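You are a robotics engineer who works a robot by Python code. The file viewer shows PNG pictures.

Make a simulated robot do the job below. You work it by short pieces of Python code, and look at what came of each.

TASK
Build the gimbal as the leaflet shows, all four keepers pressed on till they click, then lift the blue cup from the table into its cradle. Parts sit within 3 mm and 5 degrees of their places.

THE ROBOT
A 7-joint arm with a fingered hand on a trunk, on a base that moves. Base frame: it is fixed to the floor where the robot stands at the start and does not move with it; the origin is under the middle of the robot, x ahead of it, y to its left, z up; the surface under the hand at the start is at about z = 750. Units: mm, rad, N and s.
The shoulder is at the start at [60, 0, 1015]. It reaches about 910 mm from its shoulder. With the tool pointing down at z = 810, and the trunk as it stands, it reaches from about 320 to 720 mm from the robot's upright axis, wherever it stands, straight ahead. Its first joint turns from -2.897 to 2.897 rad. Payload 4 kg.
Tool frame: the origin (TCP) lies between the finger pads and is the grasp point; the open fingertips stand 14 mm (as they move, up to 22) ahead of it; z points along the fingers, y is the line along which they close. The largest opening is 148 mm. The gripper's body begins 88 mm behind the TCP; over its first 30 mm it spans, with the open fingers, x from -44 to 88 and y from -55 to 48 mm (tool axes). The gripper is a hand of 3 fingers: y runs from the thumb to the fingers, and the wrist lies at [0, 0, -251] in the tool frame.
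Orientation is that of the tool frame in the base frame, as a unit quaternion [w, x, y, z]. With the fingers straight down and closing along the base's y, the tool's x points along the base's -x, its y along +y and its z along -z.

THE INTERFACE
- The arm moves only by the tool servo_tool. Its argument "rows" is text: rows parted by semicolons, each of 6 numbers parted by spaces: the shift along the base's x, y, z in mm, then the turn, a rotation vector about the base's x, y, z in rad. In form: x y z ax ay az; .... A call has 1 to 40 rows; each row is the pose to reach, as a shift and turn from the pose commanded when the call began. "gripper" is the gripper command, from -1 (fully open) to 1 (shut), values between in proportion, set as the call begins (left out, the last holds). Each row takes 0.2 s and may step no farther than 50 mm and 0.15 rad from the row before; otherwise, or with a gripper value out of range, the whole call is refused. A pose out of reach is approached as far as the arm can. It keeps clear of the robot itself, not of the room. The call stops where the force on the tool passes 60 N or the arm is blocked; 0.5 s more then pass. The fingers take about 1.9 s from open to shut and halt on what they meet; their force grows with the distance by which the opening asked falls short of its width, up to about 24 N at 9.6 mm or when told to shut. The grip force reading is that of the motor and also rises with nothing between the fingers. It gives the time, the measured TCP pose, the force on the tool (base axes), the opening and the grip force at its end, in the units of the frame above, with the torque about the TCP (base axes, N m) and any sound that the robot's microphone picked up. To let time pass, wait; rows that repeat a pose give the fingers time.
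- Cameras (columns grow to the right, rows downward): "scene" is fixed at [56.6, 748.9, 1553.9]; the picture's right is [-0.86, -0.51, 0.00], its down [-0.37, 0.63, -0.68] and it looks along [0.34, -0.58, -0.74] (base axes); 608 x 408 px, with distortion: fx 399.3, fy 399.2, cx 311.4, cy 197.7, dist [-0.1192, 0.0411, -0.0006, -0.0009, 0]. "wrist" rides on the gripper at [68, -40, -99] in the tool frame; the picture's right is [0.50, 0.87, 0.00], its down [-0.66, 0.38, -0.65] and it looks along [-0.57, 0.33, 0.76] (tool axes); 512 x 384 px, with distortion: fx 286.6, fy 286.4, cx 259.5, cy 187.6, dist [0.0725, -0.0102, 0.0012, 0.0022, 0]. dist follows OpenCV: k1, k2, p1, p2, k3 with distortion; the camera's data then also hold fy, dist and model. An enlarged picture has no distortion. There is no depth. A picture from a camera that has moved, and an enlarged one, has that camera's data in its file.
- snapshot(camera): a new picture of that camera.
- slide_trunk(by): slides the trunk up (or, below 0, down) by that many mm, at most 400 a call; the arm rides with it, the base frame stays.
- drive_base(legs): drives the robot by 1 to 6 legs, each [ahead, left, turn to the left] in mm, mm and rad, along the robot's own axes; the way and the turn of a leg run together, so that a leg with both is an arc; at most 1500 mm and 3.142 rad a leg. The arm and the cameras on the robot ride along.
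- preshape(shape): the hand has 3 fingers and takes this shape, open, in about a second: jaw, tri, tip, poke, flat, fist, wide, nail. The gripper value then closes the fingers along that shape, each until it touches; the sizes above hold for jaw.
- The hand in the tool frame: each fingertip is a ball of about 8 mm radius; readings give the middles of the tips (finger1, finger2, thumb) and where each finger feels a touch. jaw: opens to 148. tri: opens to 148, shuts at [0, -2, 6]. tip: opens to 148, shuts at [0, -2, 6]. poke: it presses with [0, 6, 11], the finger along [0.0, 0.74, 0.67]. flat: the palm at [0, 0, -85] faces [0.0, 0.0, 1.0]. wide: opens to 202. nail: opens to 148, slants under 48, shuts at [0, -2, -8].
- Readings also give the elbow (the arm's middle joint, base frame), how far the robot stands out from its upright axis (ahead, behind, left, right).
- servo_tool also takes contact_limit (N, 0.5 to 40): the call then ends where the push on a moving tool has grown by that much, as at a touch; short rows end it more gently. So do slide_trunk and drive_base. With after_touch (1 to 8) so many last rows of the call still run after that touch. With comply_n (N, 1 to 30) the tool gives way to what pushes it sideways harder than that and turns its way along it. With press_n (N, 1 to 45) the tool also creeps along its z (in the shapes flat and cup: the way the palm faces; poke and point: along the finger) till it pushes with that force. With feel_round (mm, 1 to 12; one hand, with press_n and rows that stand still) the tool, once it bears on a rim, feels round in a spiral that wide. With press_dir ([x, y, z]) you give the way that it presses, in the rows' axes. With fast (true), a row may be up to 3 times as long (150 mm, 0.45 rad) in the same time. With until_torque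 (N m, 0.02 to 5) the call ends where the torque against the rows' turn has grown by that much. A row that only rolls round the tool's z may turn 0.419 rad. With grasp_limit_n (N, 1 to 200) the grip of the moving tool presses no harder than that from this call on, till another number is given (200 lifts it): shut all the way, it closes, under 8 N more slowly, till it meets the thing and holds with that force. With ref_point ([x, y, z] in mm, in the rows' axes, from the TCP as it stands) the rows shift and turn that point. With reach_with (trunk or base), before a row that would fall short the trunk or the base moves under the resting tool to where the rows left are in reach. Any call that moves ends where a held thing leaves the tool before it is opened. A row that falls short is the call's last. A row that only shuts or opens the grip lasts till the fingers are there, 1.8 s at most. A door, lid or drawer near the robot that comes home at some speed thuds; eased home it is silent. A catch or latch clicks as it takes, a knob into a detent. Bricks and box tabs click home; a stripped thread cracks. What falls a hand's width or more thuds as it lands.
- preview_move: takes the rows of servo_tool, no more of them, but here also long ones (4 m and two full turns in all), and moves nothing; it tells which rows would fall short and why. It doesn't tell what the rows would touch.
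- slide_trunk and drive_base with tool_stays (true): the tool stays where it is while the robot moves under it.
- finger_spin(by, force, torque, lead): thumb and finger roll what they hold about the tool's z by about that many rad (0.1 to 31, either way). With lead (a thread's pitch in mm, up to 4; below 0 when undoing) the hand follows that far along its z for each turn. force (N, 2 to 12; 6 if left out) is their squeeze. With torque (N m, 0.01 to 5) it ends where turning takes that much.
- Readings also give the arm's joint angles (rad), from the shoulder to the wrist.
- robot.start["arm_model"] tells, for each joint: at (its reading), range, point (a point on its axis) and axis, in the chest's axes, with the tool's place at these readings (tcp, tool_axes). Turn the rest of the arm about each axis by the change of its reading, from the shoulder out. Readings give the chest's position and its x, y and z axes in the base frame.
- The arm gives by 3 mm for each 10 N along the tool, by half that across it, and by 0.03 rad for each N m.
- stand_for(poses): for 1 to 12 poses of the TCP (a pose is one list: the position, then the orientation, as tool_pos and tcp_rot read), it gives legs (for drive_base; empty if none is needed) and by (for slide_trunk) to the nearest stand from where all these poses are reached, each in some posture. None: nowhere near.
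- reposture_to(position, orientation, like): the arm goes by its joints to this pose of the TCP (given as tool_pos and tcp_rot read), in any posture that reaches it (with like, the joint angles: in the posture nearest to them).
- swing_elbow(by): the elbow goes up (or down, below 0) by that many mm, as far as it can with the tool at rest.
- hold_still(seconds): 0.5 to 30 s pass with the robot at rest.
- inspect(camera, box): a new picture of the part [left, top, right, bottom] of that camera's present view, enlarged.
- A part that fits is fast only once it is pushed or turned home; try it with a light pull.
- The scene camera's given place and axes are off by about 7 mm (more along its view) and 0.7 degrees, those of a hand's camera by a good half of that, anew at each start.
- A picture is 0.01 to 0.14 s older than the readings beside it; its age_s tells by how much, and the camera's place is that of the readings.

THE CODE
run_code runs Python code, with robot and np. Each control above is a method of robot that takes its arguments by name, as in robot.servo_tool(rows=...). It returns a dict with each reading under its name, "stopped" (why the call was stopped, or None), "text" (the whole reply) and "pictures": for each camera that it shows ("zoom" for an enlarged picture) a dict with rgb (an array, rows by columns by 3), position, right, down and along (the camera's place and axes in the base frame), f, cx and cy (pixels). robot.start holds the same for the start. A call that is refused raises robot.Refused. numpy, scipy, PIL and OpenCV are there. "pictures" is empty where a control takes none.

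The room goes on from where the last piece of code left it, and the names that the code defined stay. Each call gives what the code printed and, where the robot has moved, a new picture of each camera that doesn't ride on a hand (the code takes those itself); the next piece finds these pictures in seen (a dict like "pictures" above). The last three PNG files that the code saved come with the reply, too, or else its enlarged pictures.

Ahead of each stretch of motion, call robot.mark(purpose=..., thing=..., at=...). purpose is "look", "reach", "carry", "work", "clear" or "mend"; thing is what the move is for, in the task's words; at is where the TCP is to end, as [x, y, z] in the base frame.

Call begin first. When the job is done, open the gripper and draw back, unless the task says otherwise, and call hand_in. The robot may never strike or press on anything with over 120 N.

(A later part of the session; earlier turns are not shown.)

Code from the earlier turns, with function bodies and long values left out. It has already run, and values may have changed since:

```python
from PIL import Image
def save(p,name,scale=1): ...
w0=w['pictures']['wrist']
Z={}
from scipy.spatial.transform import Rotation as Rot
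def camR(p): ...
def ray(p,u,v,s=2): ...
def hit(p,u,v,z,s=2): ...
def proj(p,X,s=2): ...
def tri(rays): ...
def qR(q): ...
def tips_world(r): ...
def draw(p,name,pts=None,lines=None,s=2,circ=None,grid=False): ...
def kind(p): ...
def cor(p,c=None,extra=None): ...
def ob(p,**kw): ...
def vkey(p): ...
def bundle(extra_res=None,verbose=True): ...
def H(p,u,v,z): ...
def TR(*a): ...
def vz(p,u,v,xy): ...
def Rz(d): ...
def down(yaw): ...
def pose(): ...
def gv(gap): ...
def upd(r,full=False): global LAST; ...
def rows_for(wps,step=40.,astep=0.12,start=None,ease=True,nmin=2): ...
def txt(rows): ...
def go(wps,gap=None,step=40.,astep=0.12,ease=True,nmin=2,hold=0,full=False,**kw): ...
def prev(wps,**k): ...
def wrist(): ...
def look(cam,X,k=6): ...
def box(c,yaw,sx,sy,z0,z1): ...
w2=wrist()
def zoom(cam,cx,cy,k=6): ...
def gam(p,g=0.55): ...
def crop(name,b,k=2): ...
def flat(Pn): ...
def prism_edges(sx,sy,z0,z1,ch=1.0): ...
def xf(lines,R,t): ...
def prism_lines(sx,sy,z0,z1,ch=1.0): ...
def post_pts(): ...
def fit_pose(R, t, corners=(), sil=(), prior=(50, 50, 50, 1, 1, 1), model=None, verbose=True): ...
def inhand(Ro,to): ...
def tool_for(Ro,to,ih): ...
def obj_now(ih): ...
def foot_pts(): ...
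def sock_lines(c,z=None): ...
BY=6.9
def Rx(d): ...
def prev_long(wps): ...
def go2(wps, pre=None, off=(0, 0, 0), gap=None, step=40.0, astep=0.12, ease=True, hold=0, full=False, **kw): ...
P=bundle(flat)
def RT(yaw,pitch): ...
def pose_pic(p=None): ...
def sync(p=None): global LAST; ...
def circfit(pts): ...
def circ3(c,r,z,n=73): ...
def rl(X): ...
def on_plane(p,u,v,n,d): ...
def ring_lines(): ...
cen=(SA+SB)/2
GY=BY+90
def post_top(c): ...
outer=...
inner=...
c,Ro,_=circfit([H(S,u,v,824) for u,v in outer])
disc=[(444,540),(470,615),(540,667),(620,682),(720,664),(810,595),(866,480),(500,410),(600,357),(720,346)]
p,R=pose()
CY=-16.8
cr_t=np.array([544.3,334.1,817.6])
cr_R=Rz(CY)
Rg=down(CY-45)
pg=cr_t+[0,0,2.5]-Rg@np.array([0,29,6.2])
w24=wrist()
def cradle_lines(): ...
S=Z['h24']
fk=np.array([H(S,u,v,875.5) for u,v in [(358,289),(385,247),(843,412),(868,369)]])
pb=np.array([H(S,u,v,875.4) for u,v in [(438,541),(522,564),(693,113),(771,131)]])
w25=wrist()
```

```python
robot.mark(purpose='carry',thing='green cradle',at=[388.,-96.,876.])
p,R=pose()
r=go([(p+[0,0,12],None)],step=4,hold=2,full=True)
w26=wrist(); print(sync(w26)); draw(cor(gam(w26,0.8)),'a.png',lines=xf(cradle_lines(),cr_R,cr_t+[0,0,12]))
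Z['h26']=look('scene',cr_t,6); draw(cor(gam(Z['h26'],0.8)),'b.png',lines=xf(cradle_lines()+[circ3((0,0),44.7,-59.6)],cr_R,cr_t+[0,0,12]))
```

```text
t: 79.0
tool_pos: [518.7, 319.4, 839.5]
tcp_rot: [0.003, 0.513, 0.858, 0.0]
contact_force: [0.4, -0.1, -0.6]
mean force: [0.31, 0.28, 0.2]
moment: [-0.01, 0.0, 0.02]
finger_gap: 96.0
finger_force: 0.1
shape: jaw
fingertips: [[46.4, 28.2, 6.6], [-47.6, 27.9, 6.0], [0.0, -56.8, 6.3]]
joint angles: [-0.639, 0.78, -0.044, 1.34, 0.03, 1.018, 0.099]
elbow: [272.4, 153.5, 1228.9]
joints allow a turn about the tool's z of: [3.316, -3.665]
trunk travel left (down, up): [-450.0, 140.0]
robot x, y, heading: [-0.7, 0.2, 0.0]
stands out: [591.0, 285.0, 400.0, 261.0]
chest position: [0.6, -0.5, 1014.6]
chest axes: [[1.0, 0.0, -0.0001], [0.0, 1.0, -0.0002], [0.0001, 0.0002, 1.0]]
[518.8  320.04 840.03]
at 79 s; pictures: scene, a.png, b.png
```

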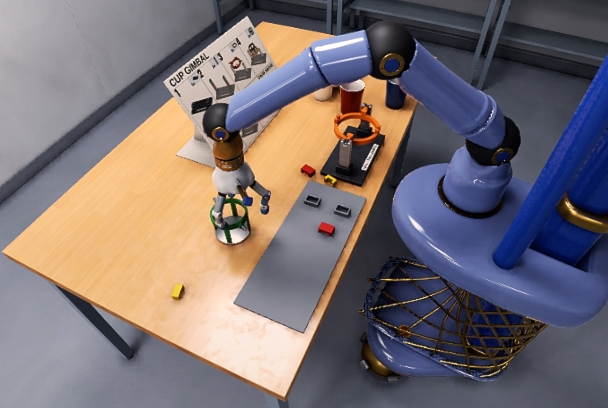

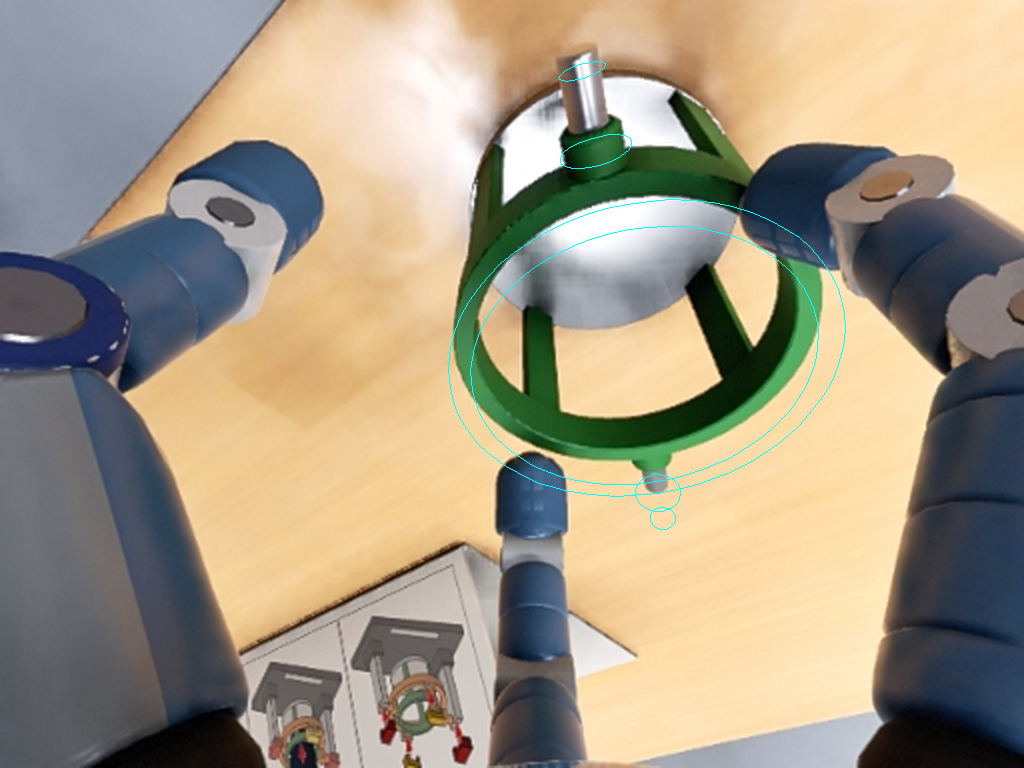

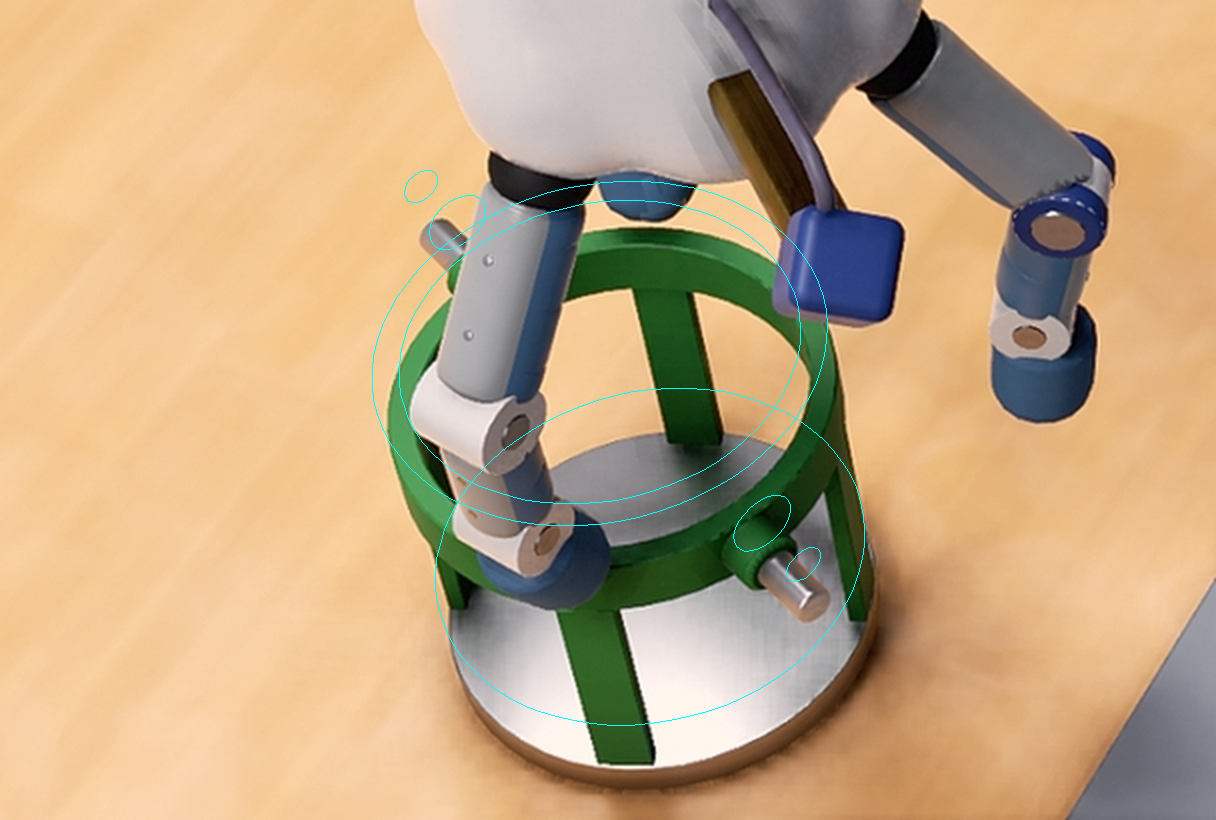

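```python
S=Z['h26']
a,b=H(S,814,605,817.6),H(S,433,229,817.6); print(a,b,(a+b)/2,np.degrees(np.arctan2(*(b-a)[1::-1])))
a2,b2=H(w26,577,49,817.6),H(w26,656,484,817.6); print(a2,b2,(a2+b2)/2,np.degrees(np.arctan2(*(b2-a2)[1::-1])))
c2,r2,_=circfit([H(w26,u,v,824) for u,v in [(454,335),(480,405),(540,448),(610,461),(700,440),(780,383),(822,295),(640,172),(560,192),(490,247)]]); print(c2,r2)
cr_t=np.r_[(c2+(a+b)[:2]/2)/2,817.6]; CY=float(np.degrees(np.arctan2(*(b-a)[1::-1]))); cr_R=Rz(CY); print(cr_t,CY)
Rg=down(CY-47.5); pg=np.r_[cr_t[:2],825.2]-Rg@np.array([0,13.5,0])
robot.mark(purpose='mend',thing='green cradle',at=[float(x) for x in pg])
go2([(pg+[0,0,15],Rg),(pg,Rg)],pre=1,gap=118,step=10); print(sync())
r=upd(robot.servo_tool(rows='0 0 0 0 0 0',gripper=1,grasp_limit_n=14),True)
w27=wrist(); print(sync(w27)); draw(cor(gam(w27,0.8)),'a.png',lines=xf(cradle_lines(),cr_R,cr_t))
Z['h27']=look('scene',cr_t,6); draw(cor(gam(Z['h27'],0.8)),'b.png',lines=xf(cradle_lines()+[circ3((0,0),44.7,-59.6)],cr_R,cr_t))
```

```text
[479.16 353.85 817.6 ] [607.66 315.49 817.6 ] [543.41 334.67 817.6 ] -16.620695827032993
[479.41 353.89 817.6 ] [606.87 315.51 817.6 ] [543.14 334.7  817.6 ] -16.757417244508563
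[542.85 334.27] 44.1729846216787
[543.13 334.47 817.6 ] -16.620695827032993
t 81.2 pos [528.9 329.8 825.6] rpy [ -0.28   0.23 -64.17] F [0.5, 0.5, 0.6] M [-0.01, 0.03, 0.01] gap 116.7 grip 0.0 stop None {"joints allow a turn about the tool's z of": [3.316, -3.665]}
[530.42 329.34 824.98]
t: 85.1
tool_pos: [529.0, 329.7, 825.5]
tcp_rot: [-0.002, 0.531, 0.847, 0.0]
contact_force: [-0.9, -1.3, 0.9]
mean force: [0.0, -0.08, -0.04]
moment: [0.01, -0.01, 0.01]
finger_gap: 75.3
finger_force: 13.7
shape: jaw
fingertips: [[46.8, 26.0, 5.5], [-49.4, 28.7, 5.9], [0.3, -35.4, 4.9]]
touch: [[42.2, 25.1, 5.9], [-45.1, 27.1, 6.0], [0.0, -28.6, 4.5]]
joint angles: [-0.637, 0.848, -0.045, 1.258, 0.044, 1.037, 0.134]
elbow: [282.5, 161.1, 1210.4]
joints allow a turn about the tool's z of: [3.316, -3.665]
trunk travel left (down, up): [-450.0, 140.0]
robot x, y, heading: [-0.7, 0.2, 0.0]
stands out: [601.0, 285.0, 409.0, 261.0]
chest position: [0.6, -0.5, 1014.6]
chest axes: [[1.0, 0.0, -0.0001], [0.0, 1.0, -0.0002], [0.0001, 0.0002, 1.0]]
[530.44 329.14 824.95]
at 85 s; pictures: scene, a.png, b.png
```

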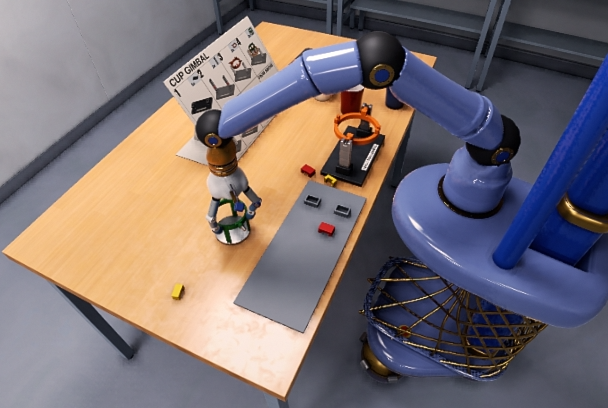

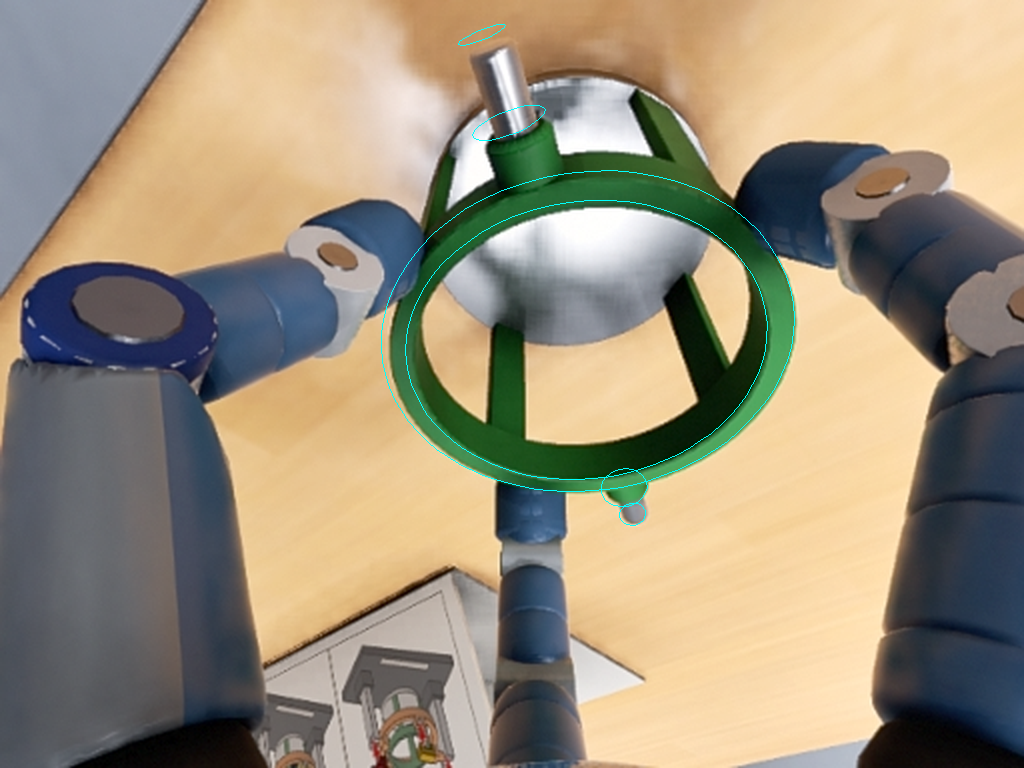

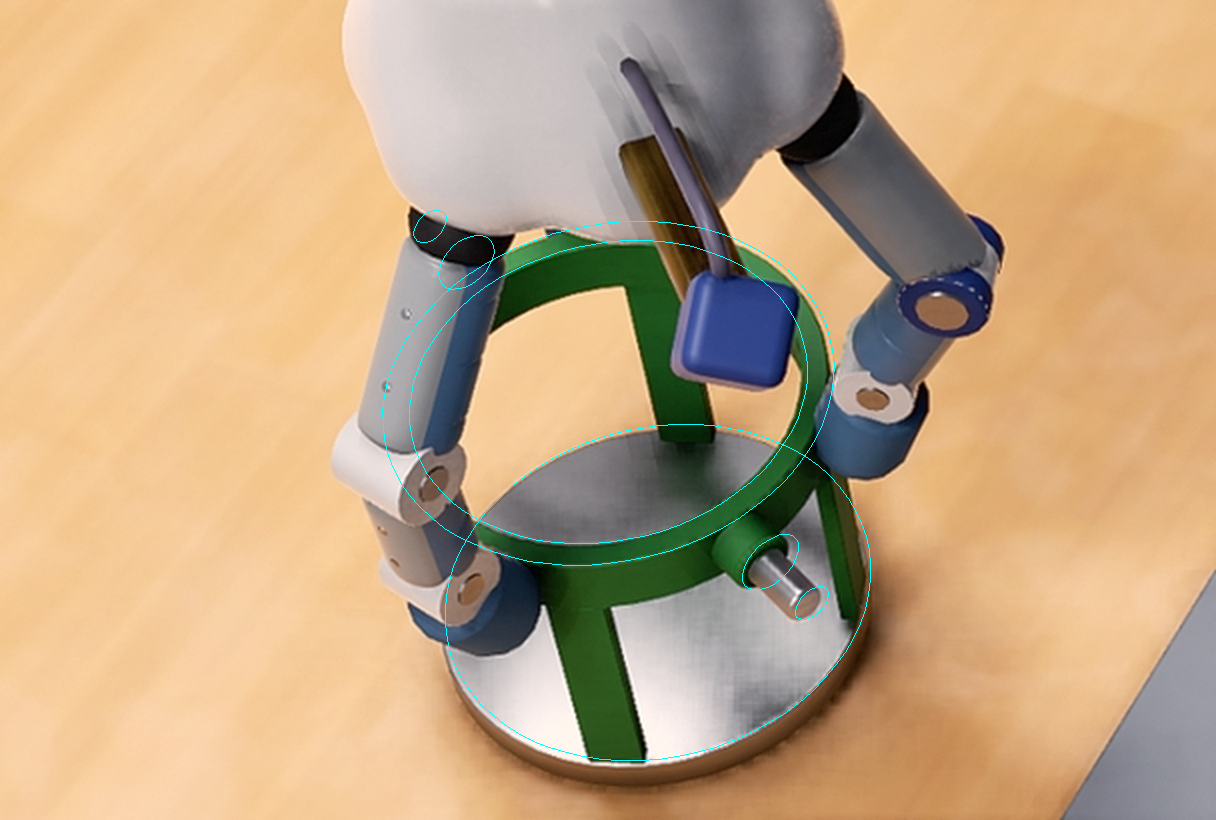

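```python
robot.mark(purpose='carry',thing='green cradle',at=[396.,-83.,875.])
IHc=inhand(cr_R,cr_t+[1.0,0.3,0])
p,R=pose()
r=go([(p+[0,0,14],None)],step=5,hold=2,full=True)
w28=wrist(); print(sync(w28)); Rq,tq=obj_now(IHc); draw(cor(gam(w28,0.8)),'a.png',lines=xf(cradle_lines()+[circ3((0,0),44.7,-59.6)],Rq,tq))
Z['h28']=look('scene',cr_t,6); draw(cor(gam(Z['h28'],0.8)),'b.png',lines=xf(cradle_lines()+[circ3((0,0),44.7,-59.6)],Rq,tq))
```

```text
t: 86.6
tool_pos: [529.4, 328.0, 839.4]
tcp_rot: [-0.003, 0.531, 0.847, -0.002]
contact_force: [0.2, -0.3, -4.3]
mean force: [0.05, -0.03, -4.5]
moment: [-0.01, 0.06, 0.0]
finger_gap: 75.4
finger_force: 13.9
shape: jaw
fingertips: [[46.8, 26.0, 5.5], [-50.3, 29.1, 6.0], [-0.9, -34.0, 5.5]]
touch: [[41.8, 25.5, 5.9], [-46.3, 27.4, 5.5], [-0.5, -28.9, 5.5]]
joint angles: [-0.635, 0.831, -0.045, 1.246, 0.044, 1.068, 0.133]
elbow: [279.8, 161.2, 1214.5]
joints allow a turn about the tool's z of: [3.316, -3.665]
trunk travel left (down, up): [-450.0, 140.0]
robot x, y, heading: [-0.7, 0.2, 0.0]
stands out: [602.0, 285.0, 409.0, 261.0]
chest position: [0.8, -0.4, 1014.6]
chest axes: [[1.0, 0.0, -0.0004], [0.0, 1.0, -0.0004], [0.0004, 0.0004, 1.0]]
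[530.24 328.88 838.63]
at 87 s; pictures: scene, a.png, b.png
```

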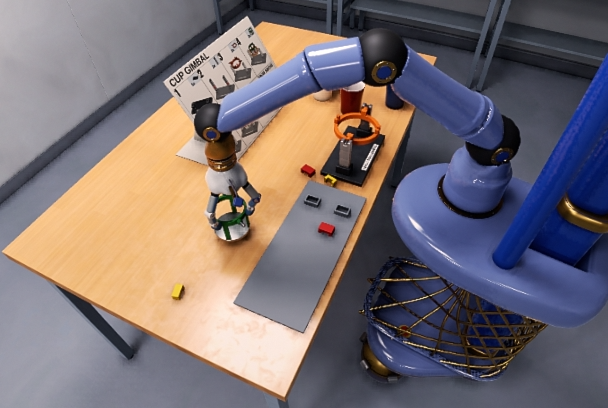

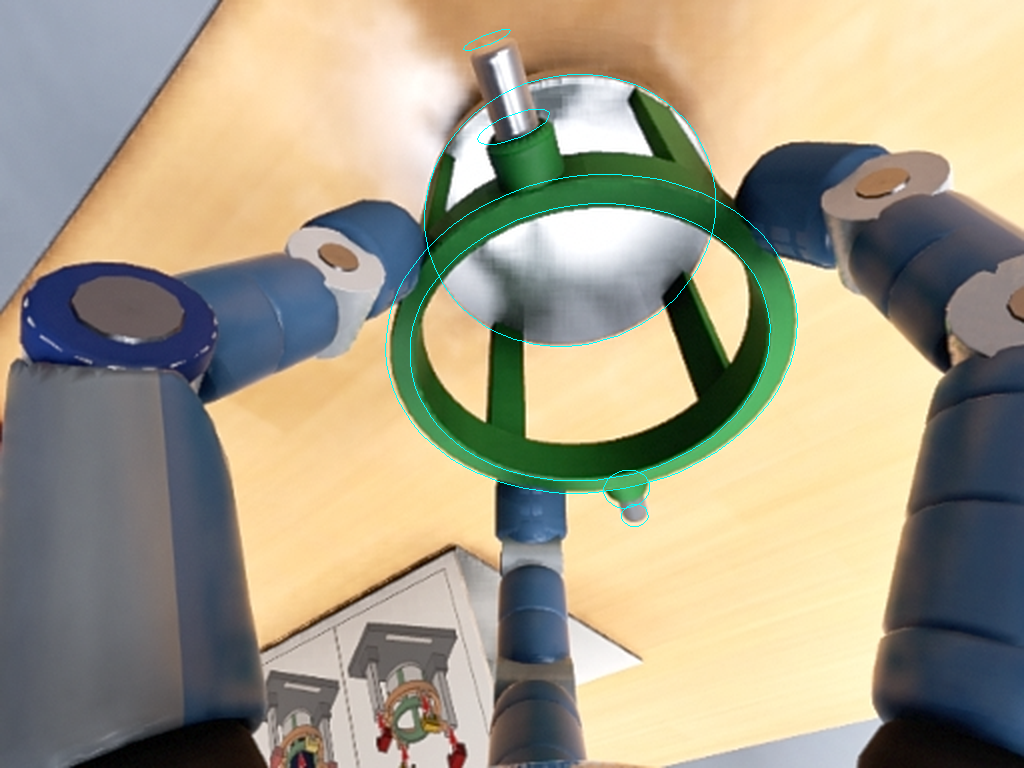

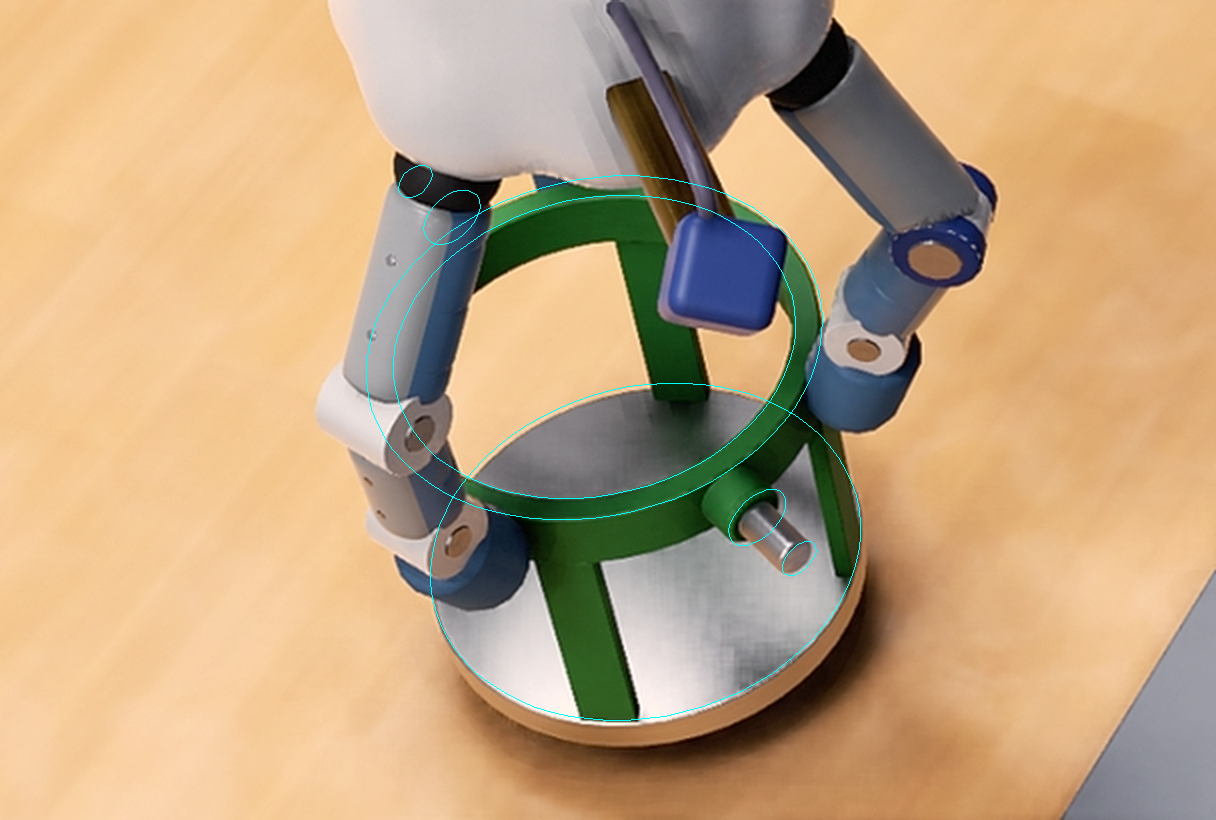

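```python
IHc=inhand(Rq,tq+[0.3,0,-0.4]); GC=np.array([407.15,-71.0,867.4])
wps=[tool_for(Rz(-14),np.array([525,270,885.]),IHc),tool_for(Rz(-2),np.array([455,60,952.]),IHc),tool_for(Rz(BY),np.array([GC[0]+6,GC[1]+16,956.]),IHc),tool_for(Rz(BY),np.r_[GC[:2],938.],IHc),tool_for(Rz(BY),np.r_[GC[:2],886.],IHc)]
rows=rows_for(wps,step=26); p0,R0_=pose(); print(np.array([p0+r[:3]+Rot.from_rotvec(r[3:]).as_matrix()@R0_@IHc[1] for r in rows])[-13:])
r=upd(robot.servo_tool(rows=txt(rows)),True)
w29=wrist(); print(sync(w29)); Rq,tq=obj_now(IHc); print(tq)
RL=xf(ring_lines()[5:6]+ring_lines()[9:10],Rz(GY),GC-[0,0,7.4])
draw(cor(gam(w29,0.8)),'a.png',lines=xf(cradle_lines(),Rq,tq)+RL)
Z['h29']=look('scene',GC,6); draw(cor(gam(Z['h29'],0.8)),'b.png',lines=xf(cradle_lines()+[circ3((0,0),44.7,-59.6)],Rq,tq)+RL)
```

```text
[[476.85 123.62 942.17]
 [469.05 100.77 947.01]
 [461.23  78.01 950.42]
 [453.4   55.45 952.26]
 [445.04  31.84 953.49]
 [436.33   7.46 954.54]
 [427.66 -16.41 955.35]
 [419.47 -38.49 955.85]
 [412.13 -57.78 955.37]
 [407.15 -71.   935.39]
 [407.15 -71.   912.78]
 [407.15 -71.   894.49]
 [407.15 -71.   886.  ]]
t: 91.7
tool_pos: [397.1, -81.8, 893.9]
tcp_rot: [-0.002, 0.347, 0.938, 0.0]
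contact_force: [0.0, 0.0, -3.4]
moment: [-0.02, 0.03, -0.01]
finger_gap: 75.4
finger_force: 13.8
shape: jaw
fingertips: [[46.8, 26.0, 5.5], [-49.8, 27.2, 6.8], [-0.9, -34.0, 5.5]]
touch: [[42.4, 24.2, 5.5], [-45.0, 27.3, 6.6], [-0.1, -29.2, 5.0]]
joint angles: [0.014, 0.159, -0.244, 2.18, 0.052, 0.81, -1.154]
elbow: [148.6, -10.0, 1340.5]
joints allow a turn about the tool's z of: [5.236, -1.92]
trunk travel left (down, up): [-450.0, 140.0]
robot x, y, heading: [-0.7, 0.2, 0.0]
stands out: [477.0, 285.0, 327.0, 261.0]
chest position: [0.6, -0.7, 1014.6]
chest axes: [[1.0, 0.0, -0.0001], [0.0, 1.0, 0.0], [0.0001, 0.0, 1.0]]
[396.16 -83.31 894.23]
[406.71 -72.51 886.51]
at 92 s; pictures: scene, a.png, b.png
```

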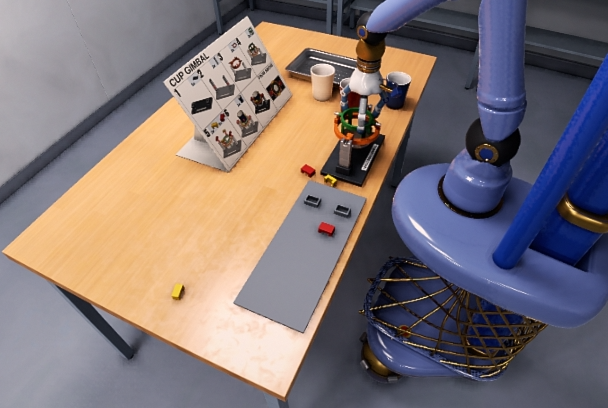

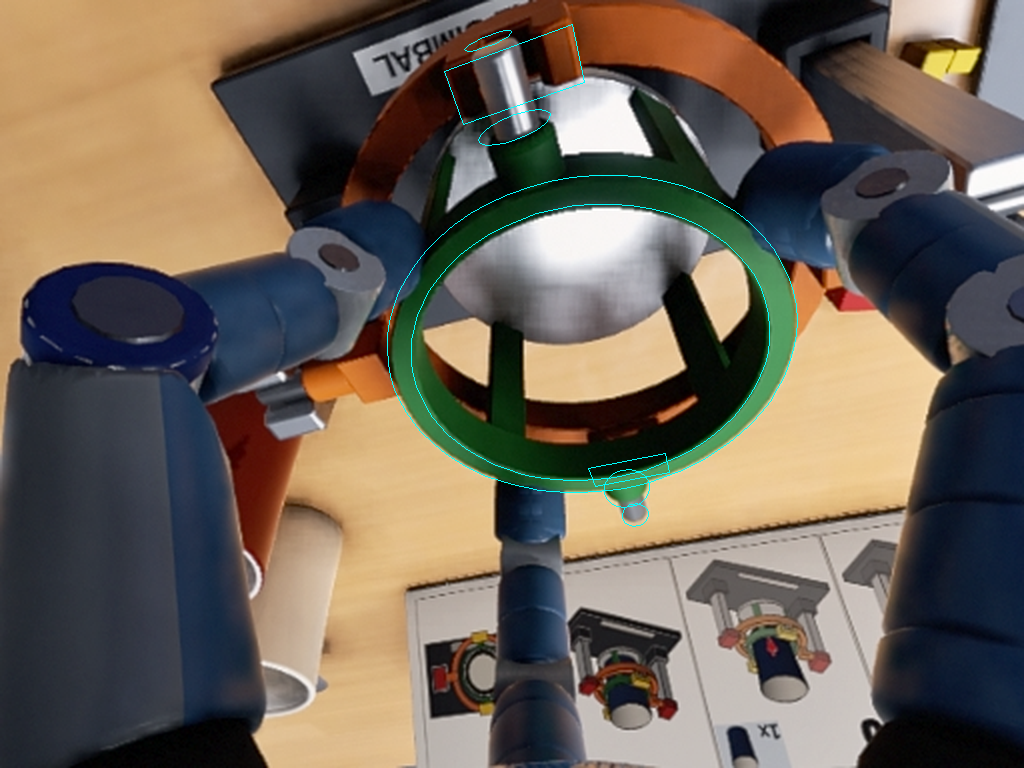

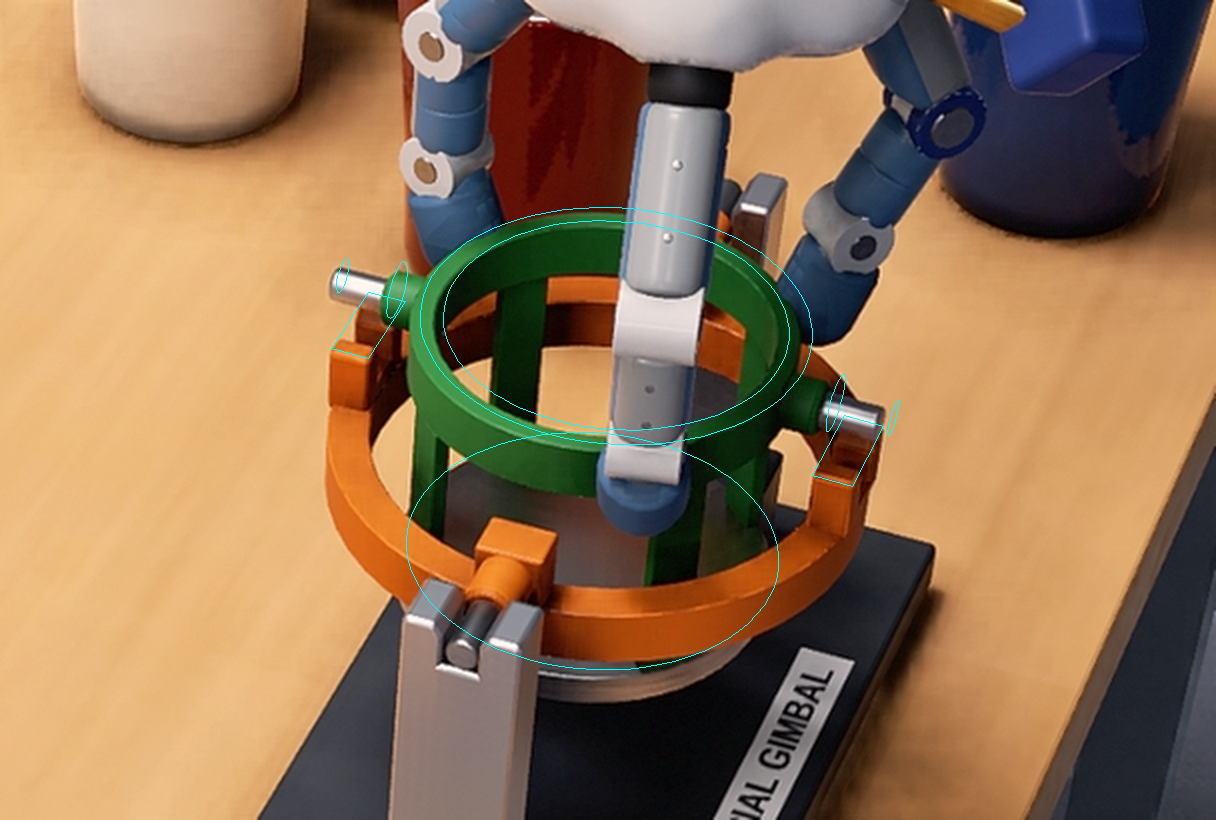

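```python
Z['w29a']=zoom('wrist',258,48,4); save(gam(Z['w29a'],0.6),'a.png',2)
Z['h29']=look('scene',GC,6)
def sub(p,b,k,name,g=0.8):
    im=Image.fromarray(gam(p,g)['rgb']); im=im.resize((im.width*2*k,im.height*2*k),Image.LANCZOS).crop([x*k for x in b]); im.save(name)
sub(Z['h29'],(300,230,480,430),4,'b.png'); sub(Z['h29'],(750,350,930,550),4,'c.png')
```

```text
at 92 s; pictures: a.png, b.png, c.png
```

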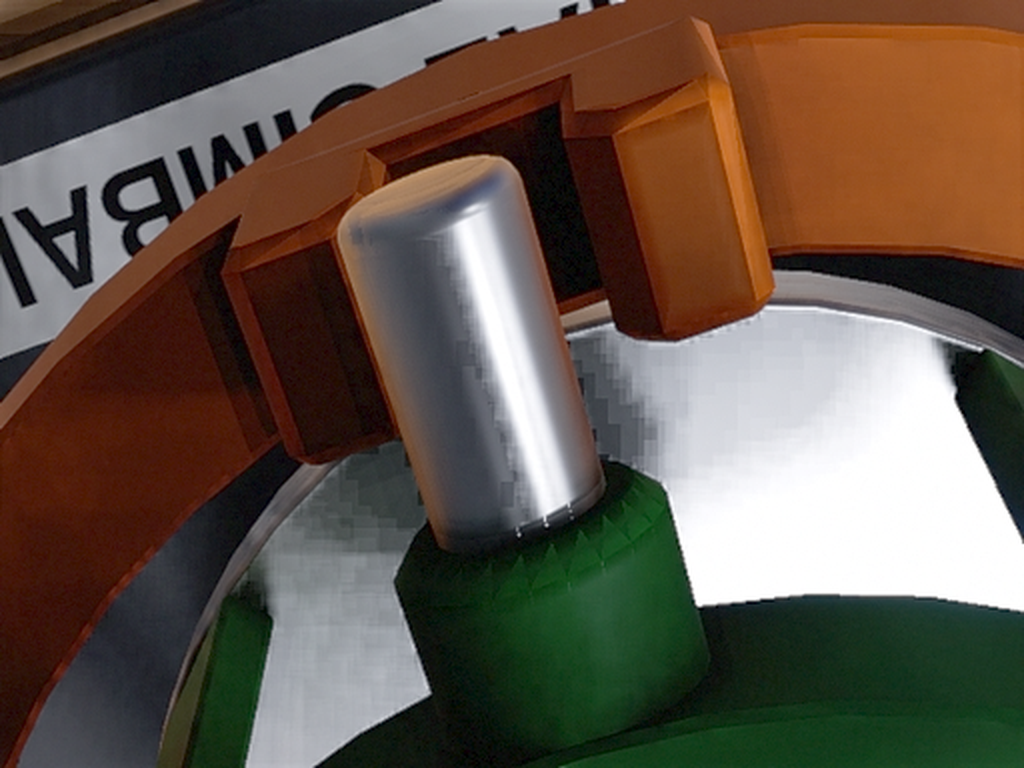

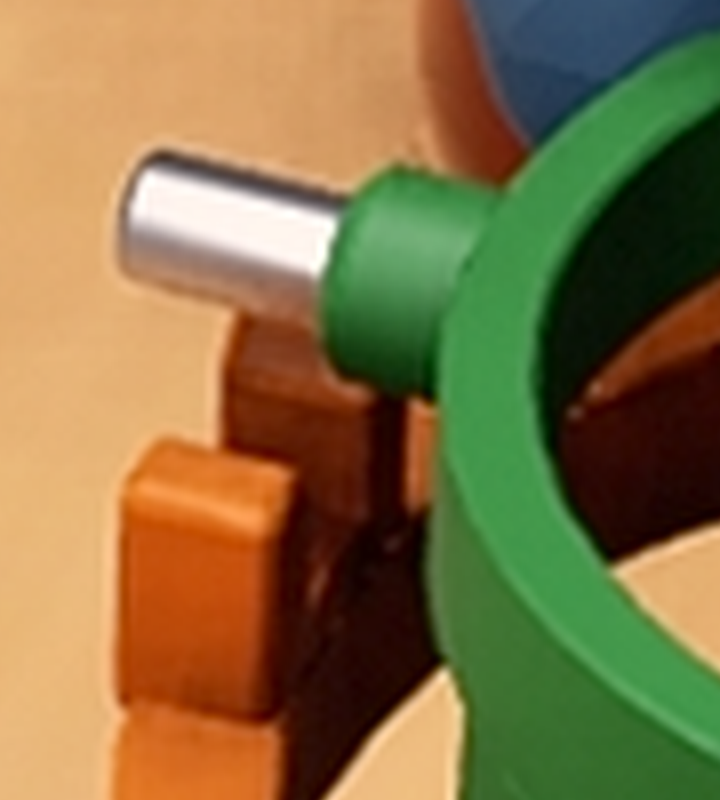

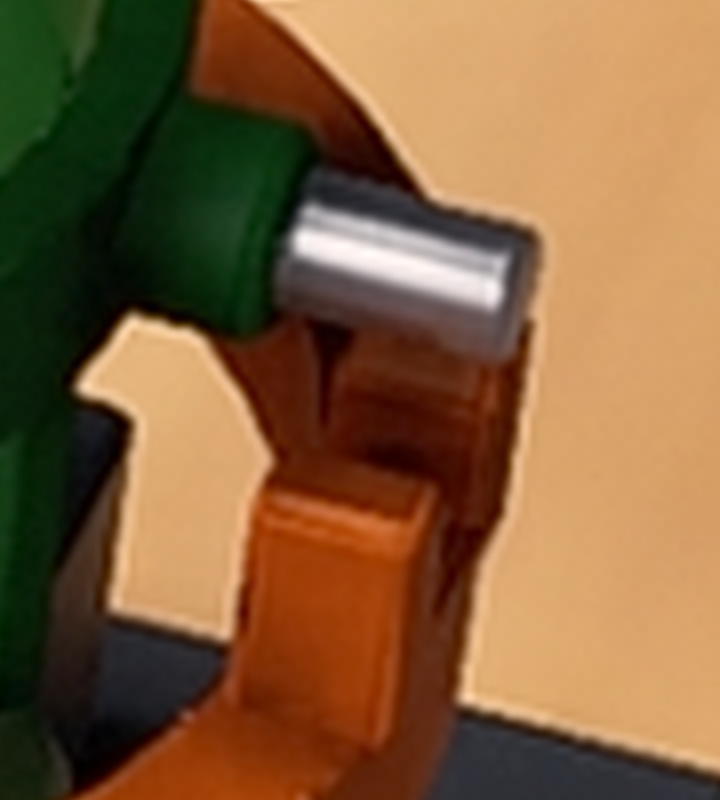

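```python
S,W=Z['h29'],Z['w29a']
def gl(X): return Rz(BY).T@(np.array(X)-np.r_[GC[:2],0])
for z in (885,886.5):
    a,b=H(S,332,283,z),H(S,882.5,423.3,z); c,d=H(S,383.7,297.5,z),H(S,822,408.7,z)
    print(z,'scene pins',gl(a),gl(b),gl((a+b)/2),'collars',gl(c),gl(d),gl((c+d)/2))
    print('   wrist pin',gl(H(W,430,203,z)),gl(H(W,522,512,z)))
a,b=H(S,353,350,875.5),H(S,836.7,472.5,875.5); print('scene +y prongs',gl(a),gl(b),gl((a+b)/2))
a,b=H(W,686,219,875.5),H(W,320,352,875.5); print('wrist near fork',gl(a),gl(b),gl((a+b)/2))
print(gl(tq))
```

```text
885 scene pins [ 68.61   0.36 885.  ] [-65.72  -0.65 885.  ] [  1.45  -0.14 885.  ] collars [ 55.43   0.74 885.  ] [-51.48  -0.25 885.  ] [  1.97   0.25 885.  ]
   wrist pin [-65.85  -1.04 885.  ] [-52.81  -1.14 885.  ]
886.5 scene pins [ 67.91   2.3  886.5 ] [-66.12   1.29 886.5 ] [  0.89   1.8  886.5 ] collars [ 54.75   2.68 886.5 ] [-51.91   1.69 886.5 ] [  1.42   2.18 886.5 ]
   wrist pin [-66.13  -0.9  886.5 ] [-53.27  -1.   886.5 ]
scene +y prongs [ 58.9   10.41 875.5 ] [-58.98   8.62 875.5 ] [ -0.04   9.51 875.5 ]
wrist near fork [-59.93   8.94 875.5 ] [-59.68  -8.94 875.5 ] [-59.81   0.   875.5 ]
[ -0.62  -1.45 886.51]
at 92 s; pictures: none, as the robot has not moved
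```

```python
d=Rz(BY)@[-1.9,1.4,0]; Rn=Rz(0.4)@Rq
r=go([tool_for(Rn,tq+d+[0,0,-3],IHc),tool_for(Rn,tq+d+[0,0,-22],IHc)],step=3.5,ease=False,contact_limit=4,full=True)
w30=wrist(); print(sync(w30)); Rq,tq=obj_now(IHc); print(tq)
save(gam(w30,0.7),'a.png',2)
Z['h30']=look('scene',GC,6); save(gam(Z['h30'],0.8),'b.png',2)
Z['w30a']=zoom('wrist',258,48,4); save(gam(Z['w30a'],0.6),'c.png',2)
```

```text
t: 93.7
tool_pos: [394.2, -81.4, 878.5]
tcp_rot: [-0.001, 0.347, 0.938, 0.001]
contact_force: [0.5, -0.5, -2.9]
moment: [-0.05, 0.02, 0.01]
finger_gap: 74.8
finger_force: 14.3
shape: jaw
fingertips: [[46.8, 26.0, 5.5], [-49.8, 27.2, 6.8], [-0.3, -35.4, 5.4]]
touch: [[41.0, 24.2, 6.3], [-44.4, 25.6, 5.5], [0.6, -30.5, 5.1]]
joint angles: [0.016, 0.183, -0.239, 2.206, 0.063, 0.759, -1.161]
elbow: [157.6, -11.1, 1338.6]
joints allow a turn about the tool's z of: [5.236, -1.92]
trunk travel left (down, up): [-450.0, 140.0]
robot x, y, heading: [-0.7, 0.2, 0.0]
stands out: [475.0, 285.0, 327.0, 261.0]
chest position: [0.7, -0.7, 1014.6]
chest axes: [[1.0, 0.0, -0.0002], [0.0, 1.0, 0.0], [0.0002, 0.0, 1.0]]
stopped in row 7: the force on the tool changed by as much as was asked; the commanded pose now lies on the row's line, as far along as the tool got
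[395.43 -79.8  878.29]
[406.01 -69.03 870.57]
at 94 s; pictures: scene, a.png, b.png, c.png
```

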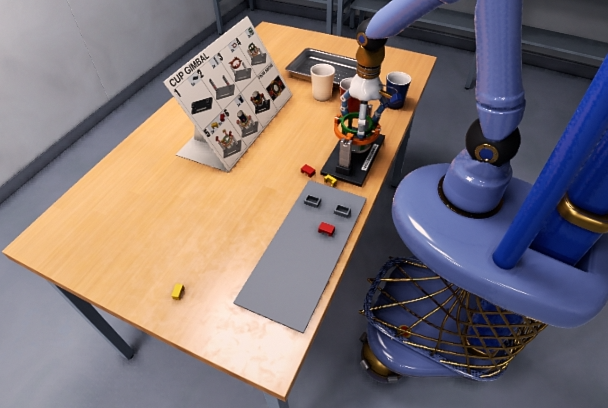

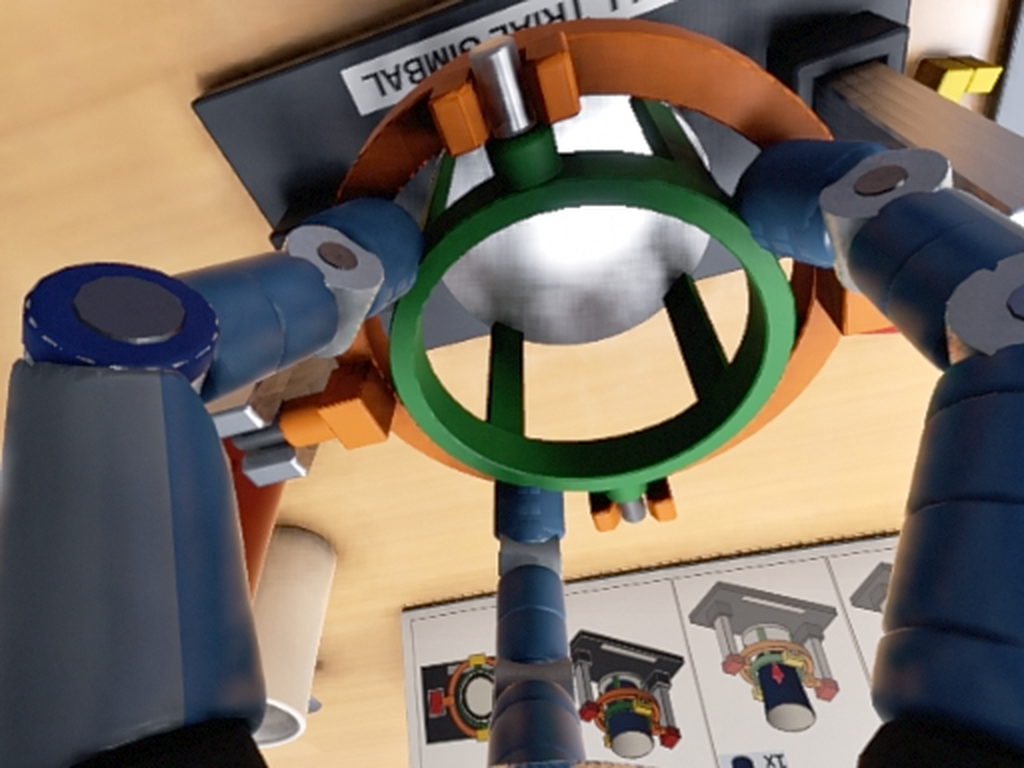

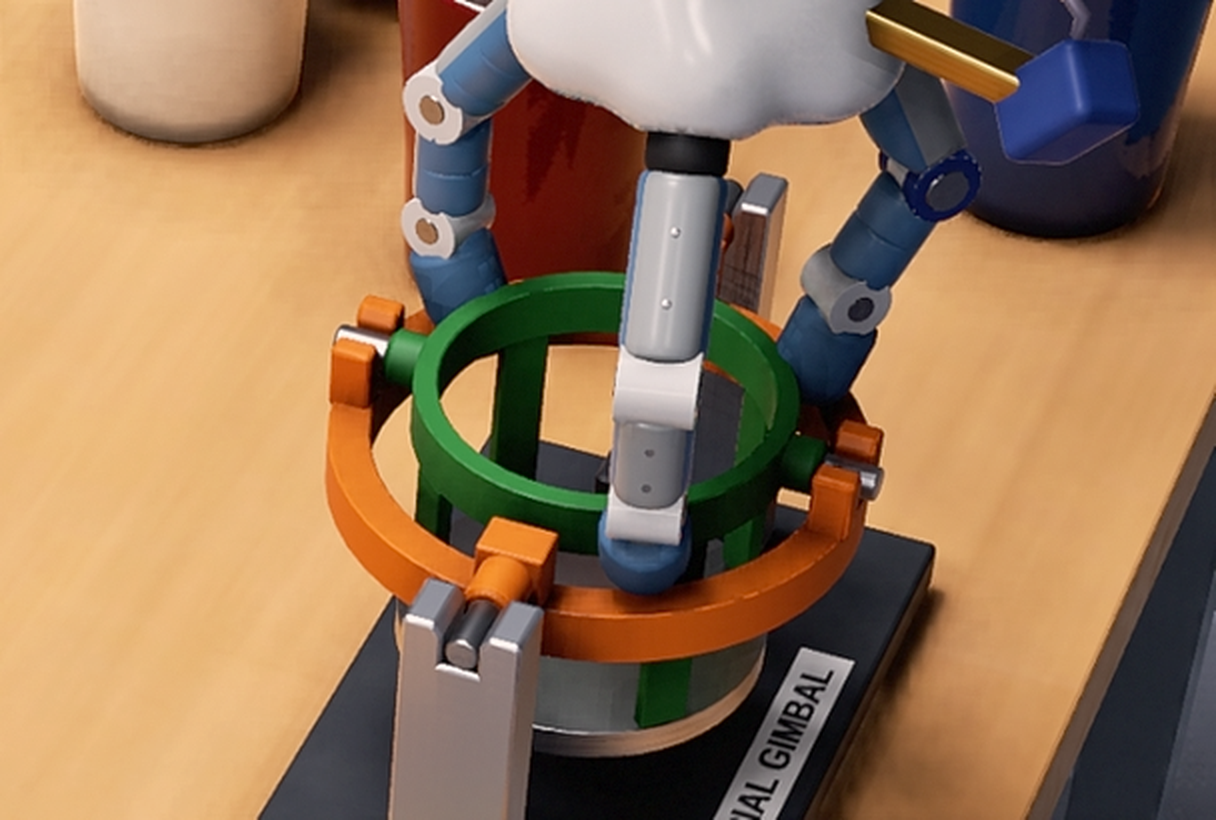

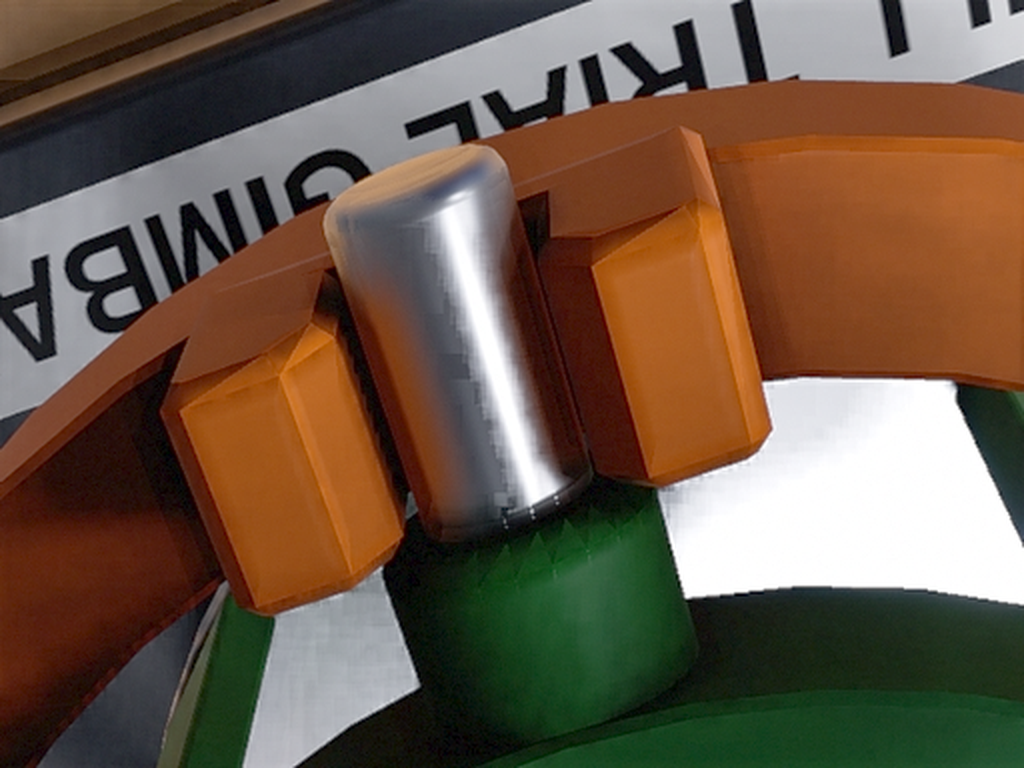

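```python
r=upd(robot.servo_tool(rows='0 0 -0.9 0 0 0; 0 0 -1.6 0 0 0'))
p,R=pose()
robot.mark(purpose='clear',thing='green cradle',at=[float(x) for x in p+[0,0,45]])
go2([(p+[0,0,3],None),(p+[0,0,45],None)],pre=2,gap=116,step=20,ease=False); sync()
k2=np.mean([P[n] for n in ('r2b','r2c','red2a','r2d')],0); d=(P['r2b']+P['red2a']-P['r2c']-P['r2d'])/2; ky=np.degrees(np.arctan2(d[1],d[0])); print(k2,ky)
Rg=down(ky-90); pg=np.r_[k2[:2],k2[2]-3.5+5.7]+Rg@np.array([0,1.5,0])
robot.mark(purpose='reach',thing='first red keeper',at=[float(x) for x in pg])
r=go([(np.array([372,70,915.]),down(-60)),(pg+[2,-20,60],down(ky-88)),(pg+[0,0,30],Rg)],gap=58,step=40,full=True)
w31=wrist(); print(sync(w31))
KR=(36.5,23.5)
Z['w31']=look('wrist',k2,3); draw(cor(gam(Z['w31'],0.8)),'a.png',lines=box(k2,ky,*KR,757,k2[2]))
Z['h31']=look('scene',GC,6); save(gam(Z['h31'],0.8),'b.png',2)
```

```text
t 94.5 pos [393.8 -81.7 878.2] rpy [  0.11   0.04 -40.39] F [1.2, 0.2, 0.8] M [0.01, -0.02, -0.01] gap 74.8 grip 13.9 stop None {'touch': [[42.6, 23.7, 6.3], [-44.7, 26.3, 6.1], [-0.4, -29.6, 5.9]], "joints allow a turn about the tool's z of": [5.236, -1.92]}
t 97.8 pos [393.9 -79.4 920.8] rpy [  0.     0.   -39.99] F [-0.2, -0.1, -0.2] M [0.02, -0.01, -0.02] gap 117.0 grip 0.1 stop None {"joints allow a turn about the tool's z of": [4.189, -1.92]}
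[337.5  221.09 772.6 ] 5.9400467067224785
t: 100.5
tool_pos: [336.9, 220.7, 803.2]
tcp_rot: [-0.001, 0.67, 0.743, 0.0]
contact_force: [-0.9, 0.2, 0.4]
moment: [0.0, -0.02, 0.02]
finger_gap: 58.0
finger_force: 0.1
shape: jaw
fingertips: [[32.1, 18.5, 6.2], [-31.8, 18.1, 5.8], [-0.4, -37.5, 6.1]]
joint angles: [-0.599, 0.379, 0.08, 2.231, -0.054, 0.536, 0.616]
elbow: [187.9, 91.7, 1311.2]
joints allow a turn about the tool's z of: [3.491, -4.538]
trunk travel left (down, up): [-450.0, 140.0]
robot x, y, heading: [-0.7, 0.2, 0.0]
stands out: [395.0, 285.0, 328.0, 261.0]
chest position: [0.5, -0.6, 1014.6]
chest axes: [[1.0, 0.0, 0.0], [0.0, 1.0, -0.0001], [0.0, 0.0001, 1.0]]
[337.74 219.94 803.31]
at 100 s; pictures: scene, a.png, b.png
```

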